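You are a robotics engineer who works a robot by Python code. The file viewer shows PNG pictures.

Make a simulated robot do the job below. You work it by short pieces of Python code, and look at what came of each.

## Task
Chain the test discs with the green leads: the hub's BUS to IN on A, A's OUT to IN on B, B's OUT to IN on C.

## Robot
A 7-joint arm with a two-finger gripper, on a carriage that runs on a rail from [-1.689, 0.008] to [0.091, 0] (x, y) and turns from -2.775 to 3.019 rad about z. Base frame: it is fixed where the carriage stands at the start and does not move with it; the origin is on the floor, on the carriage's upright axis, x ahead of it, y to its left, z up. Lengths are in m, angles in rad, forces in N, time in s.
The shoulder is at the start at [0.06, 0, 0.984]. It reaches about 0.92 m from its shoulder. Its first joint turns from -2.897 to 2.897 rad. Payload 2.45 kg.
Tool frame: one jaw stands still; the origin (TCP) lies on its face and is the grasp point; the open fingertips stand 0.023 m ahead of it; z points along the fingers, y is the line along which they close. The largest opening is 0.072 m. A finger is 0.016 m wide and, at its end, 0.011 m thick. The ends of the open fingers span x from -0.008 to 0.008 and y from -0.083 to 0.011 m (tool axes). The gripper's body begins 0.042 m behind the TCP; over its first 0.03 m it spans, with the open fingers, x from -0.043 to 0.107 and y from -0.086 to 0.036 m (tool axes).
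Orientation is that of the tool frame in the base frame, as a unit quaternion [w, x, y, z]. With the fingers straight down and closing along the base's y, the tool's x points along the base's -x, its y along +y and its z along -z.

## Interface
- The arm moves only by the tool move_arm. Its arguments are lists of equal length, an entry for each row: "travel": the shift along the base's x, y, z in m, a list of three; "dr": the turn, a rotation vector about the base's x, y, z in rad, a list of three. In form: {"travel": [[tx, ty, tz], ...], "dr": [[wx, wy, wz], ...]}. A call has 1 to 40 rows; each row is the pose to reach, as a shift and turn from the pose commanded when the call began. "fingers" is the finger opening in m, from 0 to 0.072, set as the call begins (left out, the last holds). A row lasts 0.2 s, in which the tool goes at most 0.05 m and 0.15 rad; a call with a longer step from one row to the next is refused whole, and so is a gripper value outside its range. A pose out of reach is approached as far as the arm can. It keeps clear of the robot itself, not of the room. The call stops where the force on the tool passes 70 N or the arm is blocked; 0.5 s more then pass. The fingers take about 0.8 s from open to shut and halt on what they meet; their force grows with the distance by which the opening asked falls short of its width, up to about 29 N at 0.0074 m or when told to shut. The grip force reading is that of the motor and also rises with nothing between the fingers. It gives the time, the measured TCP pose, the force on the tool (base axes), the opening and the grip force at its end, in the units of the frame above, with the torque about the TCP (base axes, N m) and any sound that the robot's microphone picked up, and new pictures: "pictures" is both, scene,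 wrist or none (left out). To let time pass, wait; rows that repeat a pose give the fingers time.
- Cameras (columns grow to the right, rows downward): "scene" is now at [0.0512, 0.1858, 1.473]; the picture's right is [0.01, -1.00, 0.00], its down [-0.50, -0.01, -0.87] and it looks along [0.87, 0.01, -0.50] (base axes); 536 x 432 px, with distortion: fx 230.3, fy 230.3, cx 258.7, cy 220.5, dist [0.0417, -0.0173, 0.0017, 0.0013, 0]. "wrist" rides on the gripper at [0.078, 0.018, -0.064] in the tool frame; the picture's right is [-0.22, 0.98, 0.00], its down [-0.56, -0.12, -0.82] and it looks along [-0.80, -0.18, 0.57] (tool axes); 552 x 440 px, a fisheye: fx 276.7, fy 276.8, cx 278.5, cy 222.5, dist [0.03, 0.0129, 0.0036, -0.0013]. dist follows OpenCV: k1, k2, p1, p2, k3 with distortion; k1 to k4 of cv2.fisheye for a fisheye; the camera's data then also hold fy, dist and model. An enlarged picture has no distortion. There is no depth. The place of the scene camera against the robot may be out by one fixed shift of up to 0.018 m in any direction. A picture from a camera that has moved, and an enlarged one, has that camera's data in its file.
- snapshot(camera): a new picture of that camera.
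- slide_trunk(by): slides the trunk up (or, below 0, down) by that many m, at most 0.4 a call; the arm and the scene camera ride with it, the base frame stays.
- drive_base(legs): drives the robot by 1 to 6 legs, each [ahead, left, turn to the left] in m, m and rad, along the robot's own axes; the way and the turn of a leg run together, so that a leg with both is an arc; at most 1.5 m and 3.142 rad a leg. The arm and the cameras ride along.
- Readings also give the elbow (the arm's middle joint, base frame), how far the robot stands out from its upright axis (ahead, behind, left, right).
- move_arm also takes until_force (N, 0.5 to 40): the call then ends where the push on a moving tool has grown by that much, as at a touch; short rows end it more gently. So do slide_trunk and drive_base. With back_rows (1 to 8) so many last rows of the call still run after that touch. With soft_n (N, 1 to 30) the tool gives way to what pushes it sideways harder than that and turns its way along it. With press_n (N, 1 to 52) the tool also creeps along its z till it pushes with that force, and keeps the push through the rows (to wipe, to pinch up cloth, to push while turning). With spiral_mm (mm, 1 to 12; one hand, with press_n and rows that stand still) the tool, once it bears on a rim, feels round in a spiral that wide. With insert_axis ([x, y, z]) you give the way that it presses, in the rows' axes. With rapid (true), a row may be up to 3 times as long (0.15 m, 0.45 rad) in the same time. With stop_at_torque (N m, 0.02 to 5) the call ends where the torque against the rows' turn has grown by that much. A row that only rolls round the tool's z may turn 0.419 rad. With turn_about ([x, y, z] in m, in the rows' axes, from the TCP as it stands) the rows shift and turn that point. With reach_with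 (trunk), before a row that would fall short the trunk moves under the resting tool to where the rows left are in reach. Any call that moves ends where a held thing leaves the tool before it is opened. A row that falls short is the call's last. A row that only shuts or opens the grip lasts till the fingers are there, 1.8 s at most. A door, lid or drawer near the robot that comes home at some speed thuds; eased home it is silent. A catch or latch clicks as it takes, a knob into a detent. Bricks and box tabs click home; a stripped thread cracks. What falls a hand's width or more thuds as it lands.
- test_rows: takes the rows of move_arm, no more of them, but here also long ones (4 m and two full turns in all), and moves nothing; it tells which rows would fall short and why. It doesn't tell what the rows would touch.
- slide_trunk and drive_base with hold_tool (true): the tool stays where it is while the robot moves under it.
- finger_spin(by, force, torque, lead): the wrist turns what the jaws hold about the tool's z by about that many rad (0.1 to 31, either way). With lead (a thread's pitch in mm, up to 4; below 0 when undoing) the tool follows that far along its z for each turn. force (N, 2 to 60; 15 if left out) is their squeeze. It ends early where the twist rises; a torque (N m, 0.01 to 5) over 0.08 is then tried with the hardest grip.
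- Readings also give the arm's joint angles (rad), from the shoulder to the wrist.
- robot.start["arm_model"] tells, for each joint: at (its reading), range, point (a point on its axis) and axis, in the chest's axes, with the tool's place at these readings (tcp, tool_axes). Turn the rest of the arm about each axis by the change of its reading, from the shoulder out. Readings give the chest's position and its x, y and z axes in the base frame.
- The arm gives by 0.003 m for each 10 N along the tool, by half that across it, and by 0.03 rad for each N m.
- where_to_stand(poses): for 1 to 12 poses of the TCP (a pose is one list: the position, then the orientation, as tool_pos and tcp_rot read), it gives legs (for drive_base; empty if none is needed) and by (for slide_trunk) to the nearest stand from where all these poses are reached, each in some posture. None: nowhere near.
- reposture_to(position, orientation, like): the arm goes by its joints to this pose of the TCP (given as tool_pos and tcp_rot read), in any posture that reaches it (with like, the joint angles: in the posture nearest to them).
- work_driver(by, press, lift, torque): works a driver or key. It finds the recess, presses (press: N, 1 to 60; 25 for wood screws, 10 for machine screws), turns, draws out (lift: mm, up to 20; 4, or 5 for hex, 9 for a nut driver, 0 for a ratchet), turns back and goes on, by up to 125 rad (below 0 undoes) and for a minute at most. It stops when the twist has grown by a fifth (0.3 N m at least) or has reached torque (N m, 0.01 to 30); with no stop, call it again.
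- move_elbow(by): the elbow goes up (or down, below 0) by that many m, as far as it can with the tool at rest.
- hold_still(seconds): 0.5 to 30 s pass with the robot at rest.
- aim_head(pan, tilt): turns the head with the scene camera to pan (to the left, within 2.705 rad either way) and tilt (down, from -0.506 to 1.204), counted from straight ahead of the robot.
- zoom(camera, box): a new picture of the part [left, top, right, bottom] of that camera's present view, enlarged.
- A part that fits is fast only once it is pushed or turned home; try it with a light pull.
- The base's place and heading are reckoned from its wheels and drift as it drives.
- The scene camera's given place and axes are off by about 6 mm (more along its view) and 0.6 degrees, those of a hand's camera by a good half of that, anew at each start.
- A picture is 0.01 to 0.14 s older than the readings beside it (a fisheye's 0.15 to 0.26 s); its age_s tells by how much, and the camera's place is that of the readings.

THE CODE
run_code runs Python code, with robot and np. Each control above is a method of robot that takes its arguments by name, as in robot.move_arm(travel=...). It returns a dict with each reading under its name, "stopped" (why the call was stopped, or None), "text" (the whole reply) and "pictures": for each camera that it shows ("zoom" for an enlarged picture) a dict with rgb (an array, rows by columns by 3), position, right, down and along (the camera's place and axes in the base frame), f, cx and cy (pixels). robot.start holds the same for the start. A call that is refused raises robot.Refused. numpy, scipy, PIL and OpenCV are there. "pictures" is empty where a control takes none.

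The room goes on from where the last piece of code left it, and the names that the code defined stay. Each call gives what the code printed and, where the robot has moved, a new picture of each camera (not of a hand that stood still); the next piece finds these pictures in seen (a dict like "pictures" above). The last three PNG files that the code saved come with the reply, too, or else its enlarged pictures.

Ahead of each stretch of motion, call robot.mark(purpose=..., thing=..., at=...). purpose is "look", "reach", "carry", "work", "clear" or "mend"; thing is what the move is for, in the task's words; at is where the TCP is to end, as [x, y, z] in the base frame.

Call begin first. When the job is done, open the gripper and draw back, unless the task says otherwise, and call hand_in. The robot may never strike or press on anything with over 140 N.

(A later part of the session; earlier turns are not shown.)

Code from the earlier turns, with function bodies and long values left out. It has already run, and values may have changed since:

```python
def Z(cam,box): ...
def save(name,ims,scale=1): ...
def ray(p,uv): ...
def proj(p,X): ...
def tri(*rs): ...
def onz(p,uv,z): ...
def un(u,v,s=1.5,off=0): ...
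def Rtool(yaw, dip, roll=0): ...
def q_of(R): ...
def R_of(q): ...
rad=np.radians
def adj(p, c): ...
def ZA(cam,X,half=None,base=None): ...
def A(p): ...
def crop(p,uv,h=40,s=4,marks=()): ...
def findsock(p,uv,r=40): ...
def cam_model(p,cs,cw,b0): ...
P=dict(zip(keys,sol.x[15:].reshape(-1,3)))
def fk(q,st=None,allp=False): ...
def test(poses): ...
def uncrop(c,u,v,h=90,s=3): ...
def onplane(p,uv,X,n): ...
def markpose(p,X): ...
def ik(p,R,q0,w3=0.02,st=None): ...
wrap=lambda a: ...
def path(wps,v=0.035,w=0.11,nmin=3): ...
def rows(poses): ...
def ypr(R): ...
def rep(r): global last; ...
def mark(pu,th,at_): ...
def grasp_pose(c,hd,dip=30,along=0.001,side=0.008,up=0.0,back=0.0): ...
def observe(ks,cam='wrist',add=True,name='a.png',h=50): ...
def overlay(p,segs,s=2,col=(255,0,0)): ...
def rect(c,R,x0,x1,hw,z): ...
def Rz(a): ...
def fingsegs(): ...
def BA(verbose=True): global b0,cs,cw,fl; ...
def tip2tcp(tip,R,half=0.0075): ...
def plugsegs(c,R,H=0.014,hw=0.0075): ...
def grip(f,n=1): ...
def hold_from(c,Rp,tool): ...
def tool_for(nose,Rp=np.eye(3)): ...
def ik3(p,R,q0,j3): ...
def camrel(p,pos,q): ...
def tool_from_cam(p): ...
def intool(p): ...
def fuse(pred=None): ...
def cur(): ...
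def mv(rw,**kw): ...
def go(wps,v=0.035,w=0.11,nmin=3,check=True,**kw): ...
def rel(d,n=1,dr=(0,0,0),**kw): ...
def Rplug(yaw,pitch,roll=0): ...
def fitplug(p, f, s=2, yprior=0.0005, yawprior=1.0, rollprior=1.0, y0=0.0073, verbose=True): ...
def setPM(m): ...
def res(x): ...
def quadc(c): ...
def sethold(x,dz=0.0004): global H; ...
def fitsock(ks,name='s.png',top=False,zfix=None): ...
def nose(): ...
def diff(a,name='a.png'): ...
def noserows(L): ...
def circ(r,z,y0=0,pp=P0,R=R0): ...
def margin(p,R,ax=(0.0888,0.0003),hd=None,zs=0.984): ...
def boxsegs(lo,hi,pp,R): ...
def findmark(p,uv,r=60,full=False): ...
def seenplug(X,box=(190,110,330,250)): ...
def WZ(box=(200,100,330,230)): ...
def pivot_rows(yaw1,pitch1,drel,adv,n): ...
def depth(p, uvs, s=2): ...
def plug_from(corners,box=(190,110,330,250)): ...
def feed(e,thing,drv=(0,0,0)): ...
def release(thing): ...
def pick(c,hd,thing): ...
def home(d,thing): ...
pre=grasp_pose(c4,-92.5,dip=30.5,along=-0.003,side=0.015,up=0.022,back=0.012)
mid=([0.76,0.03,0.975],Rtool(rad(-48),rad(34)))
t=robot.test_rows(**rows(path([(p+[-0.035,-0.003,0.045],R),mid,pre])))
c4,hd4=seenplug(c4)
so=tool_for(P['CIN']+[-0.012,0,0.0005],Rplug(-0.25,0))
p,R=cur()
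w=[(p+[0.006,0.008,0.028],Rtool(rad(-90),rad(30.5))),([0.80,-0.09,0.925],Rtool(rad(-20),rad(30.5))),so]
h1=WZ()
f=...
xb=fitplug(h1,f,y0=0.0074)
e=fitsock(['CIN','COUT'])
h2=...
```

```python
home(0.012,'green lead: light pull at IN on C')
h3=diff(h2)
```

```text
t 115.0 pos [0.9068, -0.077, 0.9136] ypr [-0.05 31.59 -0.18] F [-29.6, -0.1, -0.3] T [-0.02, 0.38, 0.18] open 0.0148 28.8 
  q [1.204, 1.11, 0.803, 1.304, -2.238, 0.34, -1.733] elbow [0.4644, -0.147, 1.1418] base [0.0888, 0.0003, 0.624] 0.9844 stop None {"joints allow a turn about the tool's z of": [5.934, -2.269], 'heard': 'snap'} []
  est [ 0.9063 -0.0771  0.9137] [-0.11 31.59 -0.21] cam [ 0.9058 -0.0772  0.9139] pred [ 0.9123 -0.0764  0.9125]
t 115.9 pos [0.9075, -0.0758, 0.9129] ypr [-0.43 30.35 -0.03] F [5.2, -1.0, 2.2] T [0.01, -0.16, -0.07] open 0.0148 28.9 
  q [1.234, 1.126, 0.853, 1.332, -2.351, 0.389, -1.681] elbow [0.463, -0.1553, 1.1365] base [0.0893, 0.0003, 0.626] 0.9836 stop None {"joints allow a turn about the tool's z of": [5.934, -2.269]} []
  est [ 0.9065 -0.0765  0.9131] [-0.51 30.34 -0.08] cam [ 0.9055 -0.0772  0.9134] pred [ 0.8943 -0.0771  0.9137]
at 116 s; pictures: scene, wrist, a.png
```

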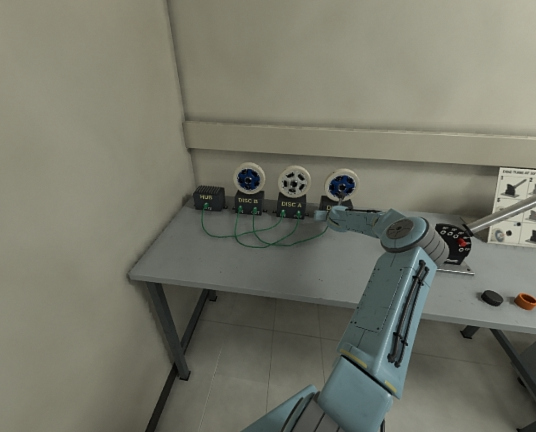

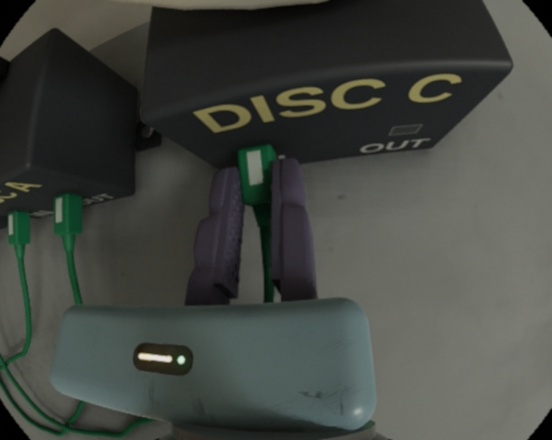

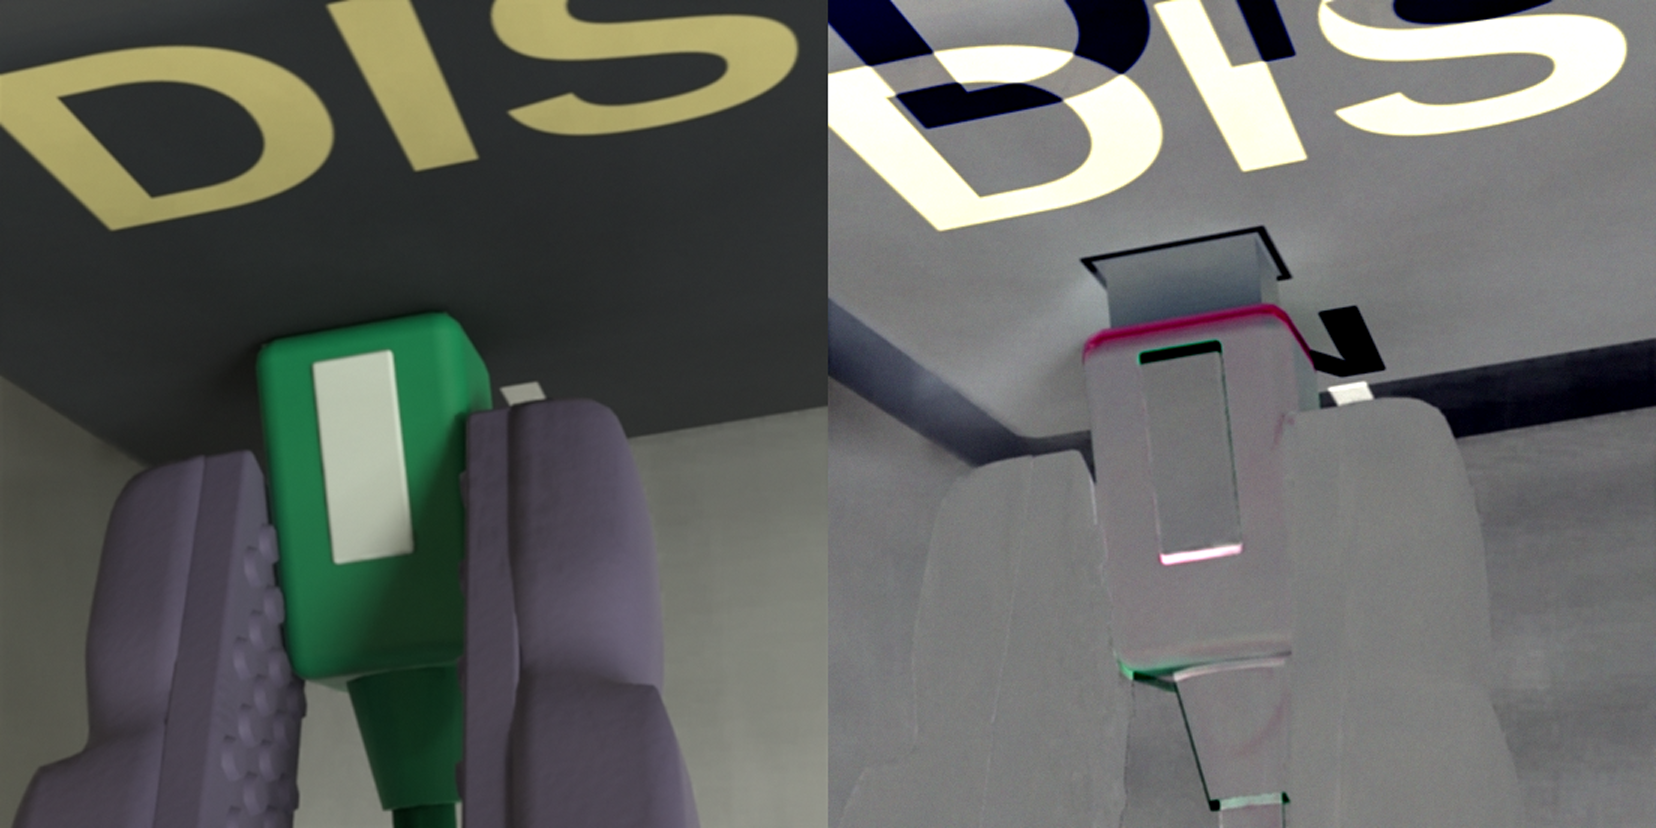

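```python
w=release('green lead: plug in IN on C')
w+=[([0.77,-0.15,1.04],Rtool(rad(-12),rad(36)))]
mark('clear','green leads',w[-1][0])
go(w)
ims=[]
for k in ['BUS','BIN','BOUT','AIN','AOUT','CIN']:
    X=P[k]+[-0.0107,0,0.0075];p=ZA('scene',X,half=45);e=proj(A(p),X);uv=findmark(p,e,r=25)
    print(k,None if uv is None else onz(A(p),uv,X[2])-X);ims.append(crop(p,e+[0,8],h=45,s=3))
save('a.png',ims)
save('b.png',[Z('scene',[185,150,370,298])],2.5)
```

```text
t 116.7 pos [0.9053, -0.0783, 0.9122] ypr [-0.54 30.57 -0.15] F [0.6, -0.2, -0.1] T [0.02, 0.0, -0.02] open 0.0298 0.1 
  q [1.227, 1.121, 0.841, 1.33, -2.328, 0.382, -1.689] elbow [0.462, -0.1553, 1.138] base [0.089, 0.0003, 0.626] 0.9835 stop None {"joints allow a turn about the tool's z of": [5.934, -2.269]} []
  est [ 0.9047 -0.0782  0.9124] [-0.54 30.65 -0.15] cam [ 0.9042 -0.078   0.9126] pred [ 0.9084 -0.077   0.9131]
t 118.7 pos [0.7706, -0.1506, 1.0391] ypr [-11.42  35.95   0.05] F [0.4, 0.1, -0.5] T [-0.02, -0.02, 0.0] open 0.0298 0.0 
  q [1.496, 0.675, 0.853, 1.716, -1.904, 0.389, -1.798] elbow [0.3365, -0.1542, 1.2844] base [0.089, 0.0003, 0.626] 0.9839 stop None {"joints allow a turn about the tool's z of": [5.934, -2.443]} []
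  est [ 0.7708 -0.1508  1.038 ] [-11.53  35.94   0.03] cam [ 0.7709 -0.1509  1.0369] pred [ 0.77 -0.15  1.04]
BUS None
BIN None
BOUT None
AIN None
AOUT None
CIN None
at 119 s; pictures: scene, wrist, a.png, b.png
```

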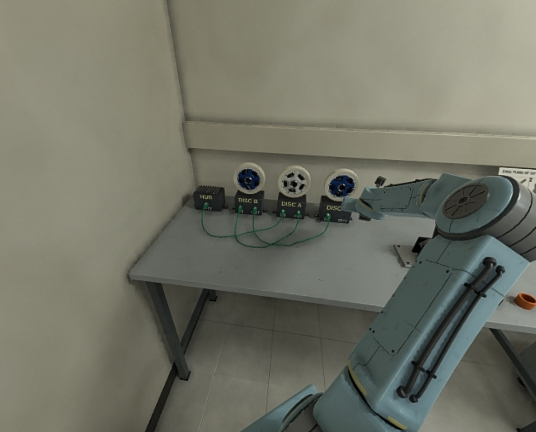

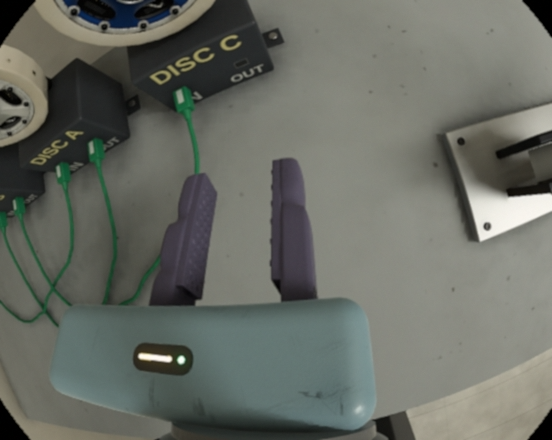

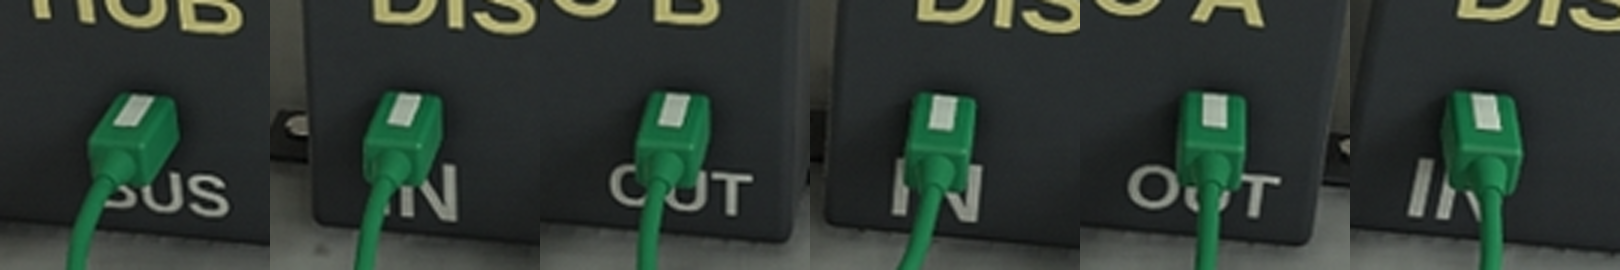

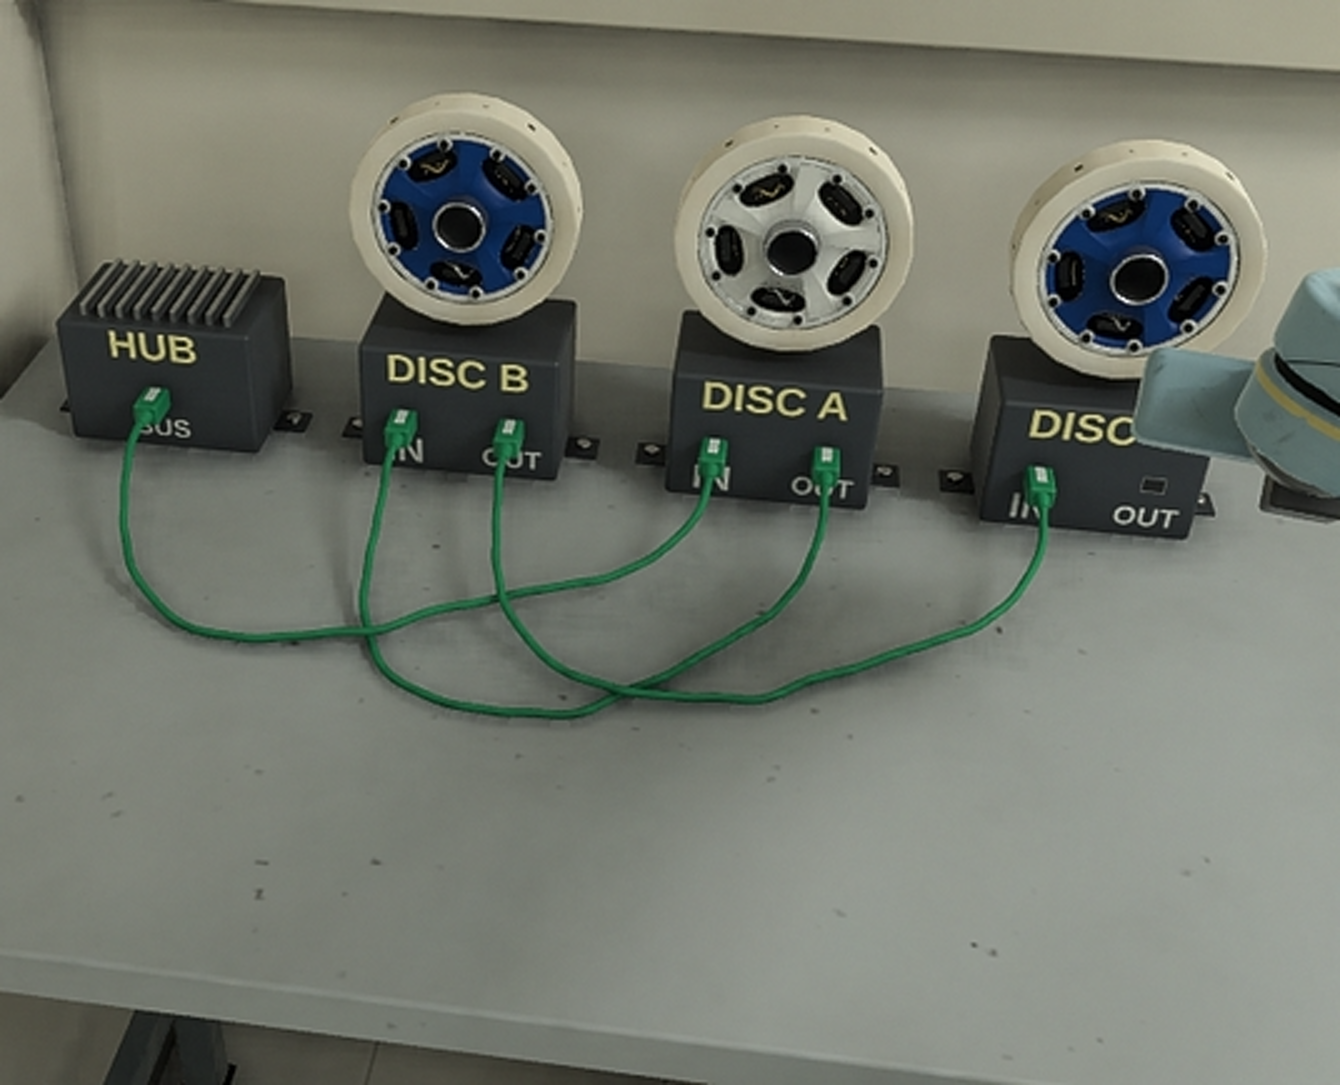

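Request:
hand_in()

```text
Handed in.
```

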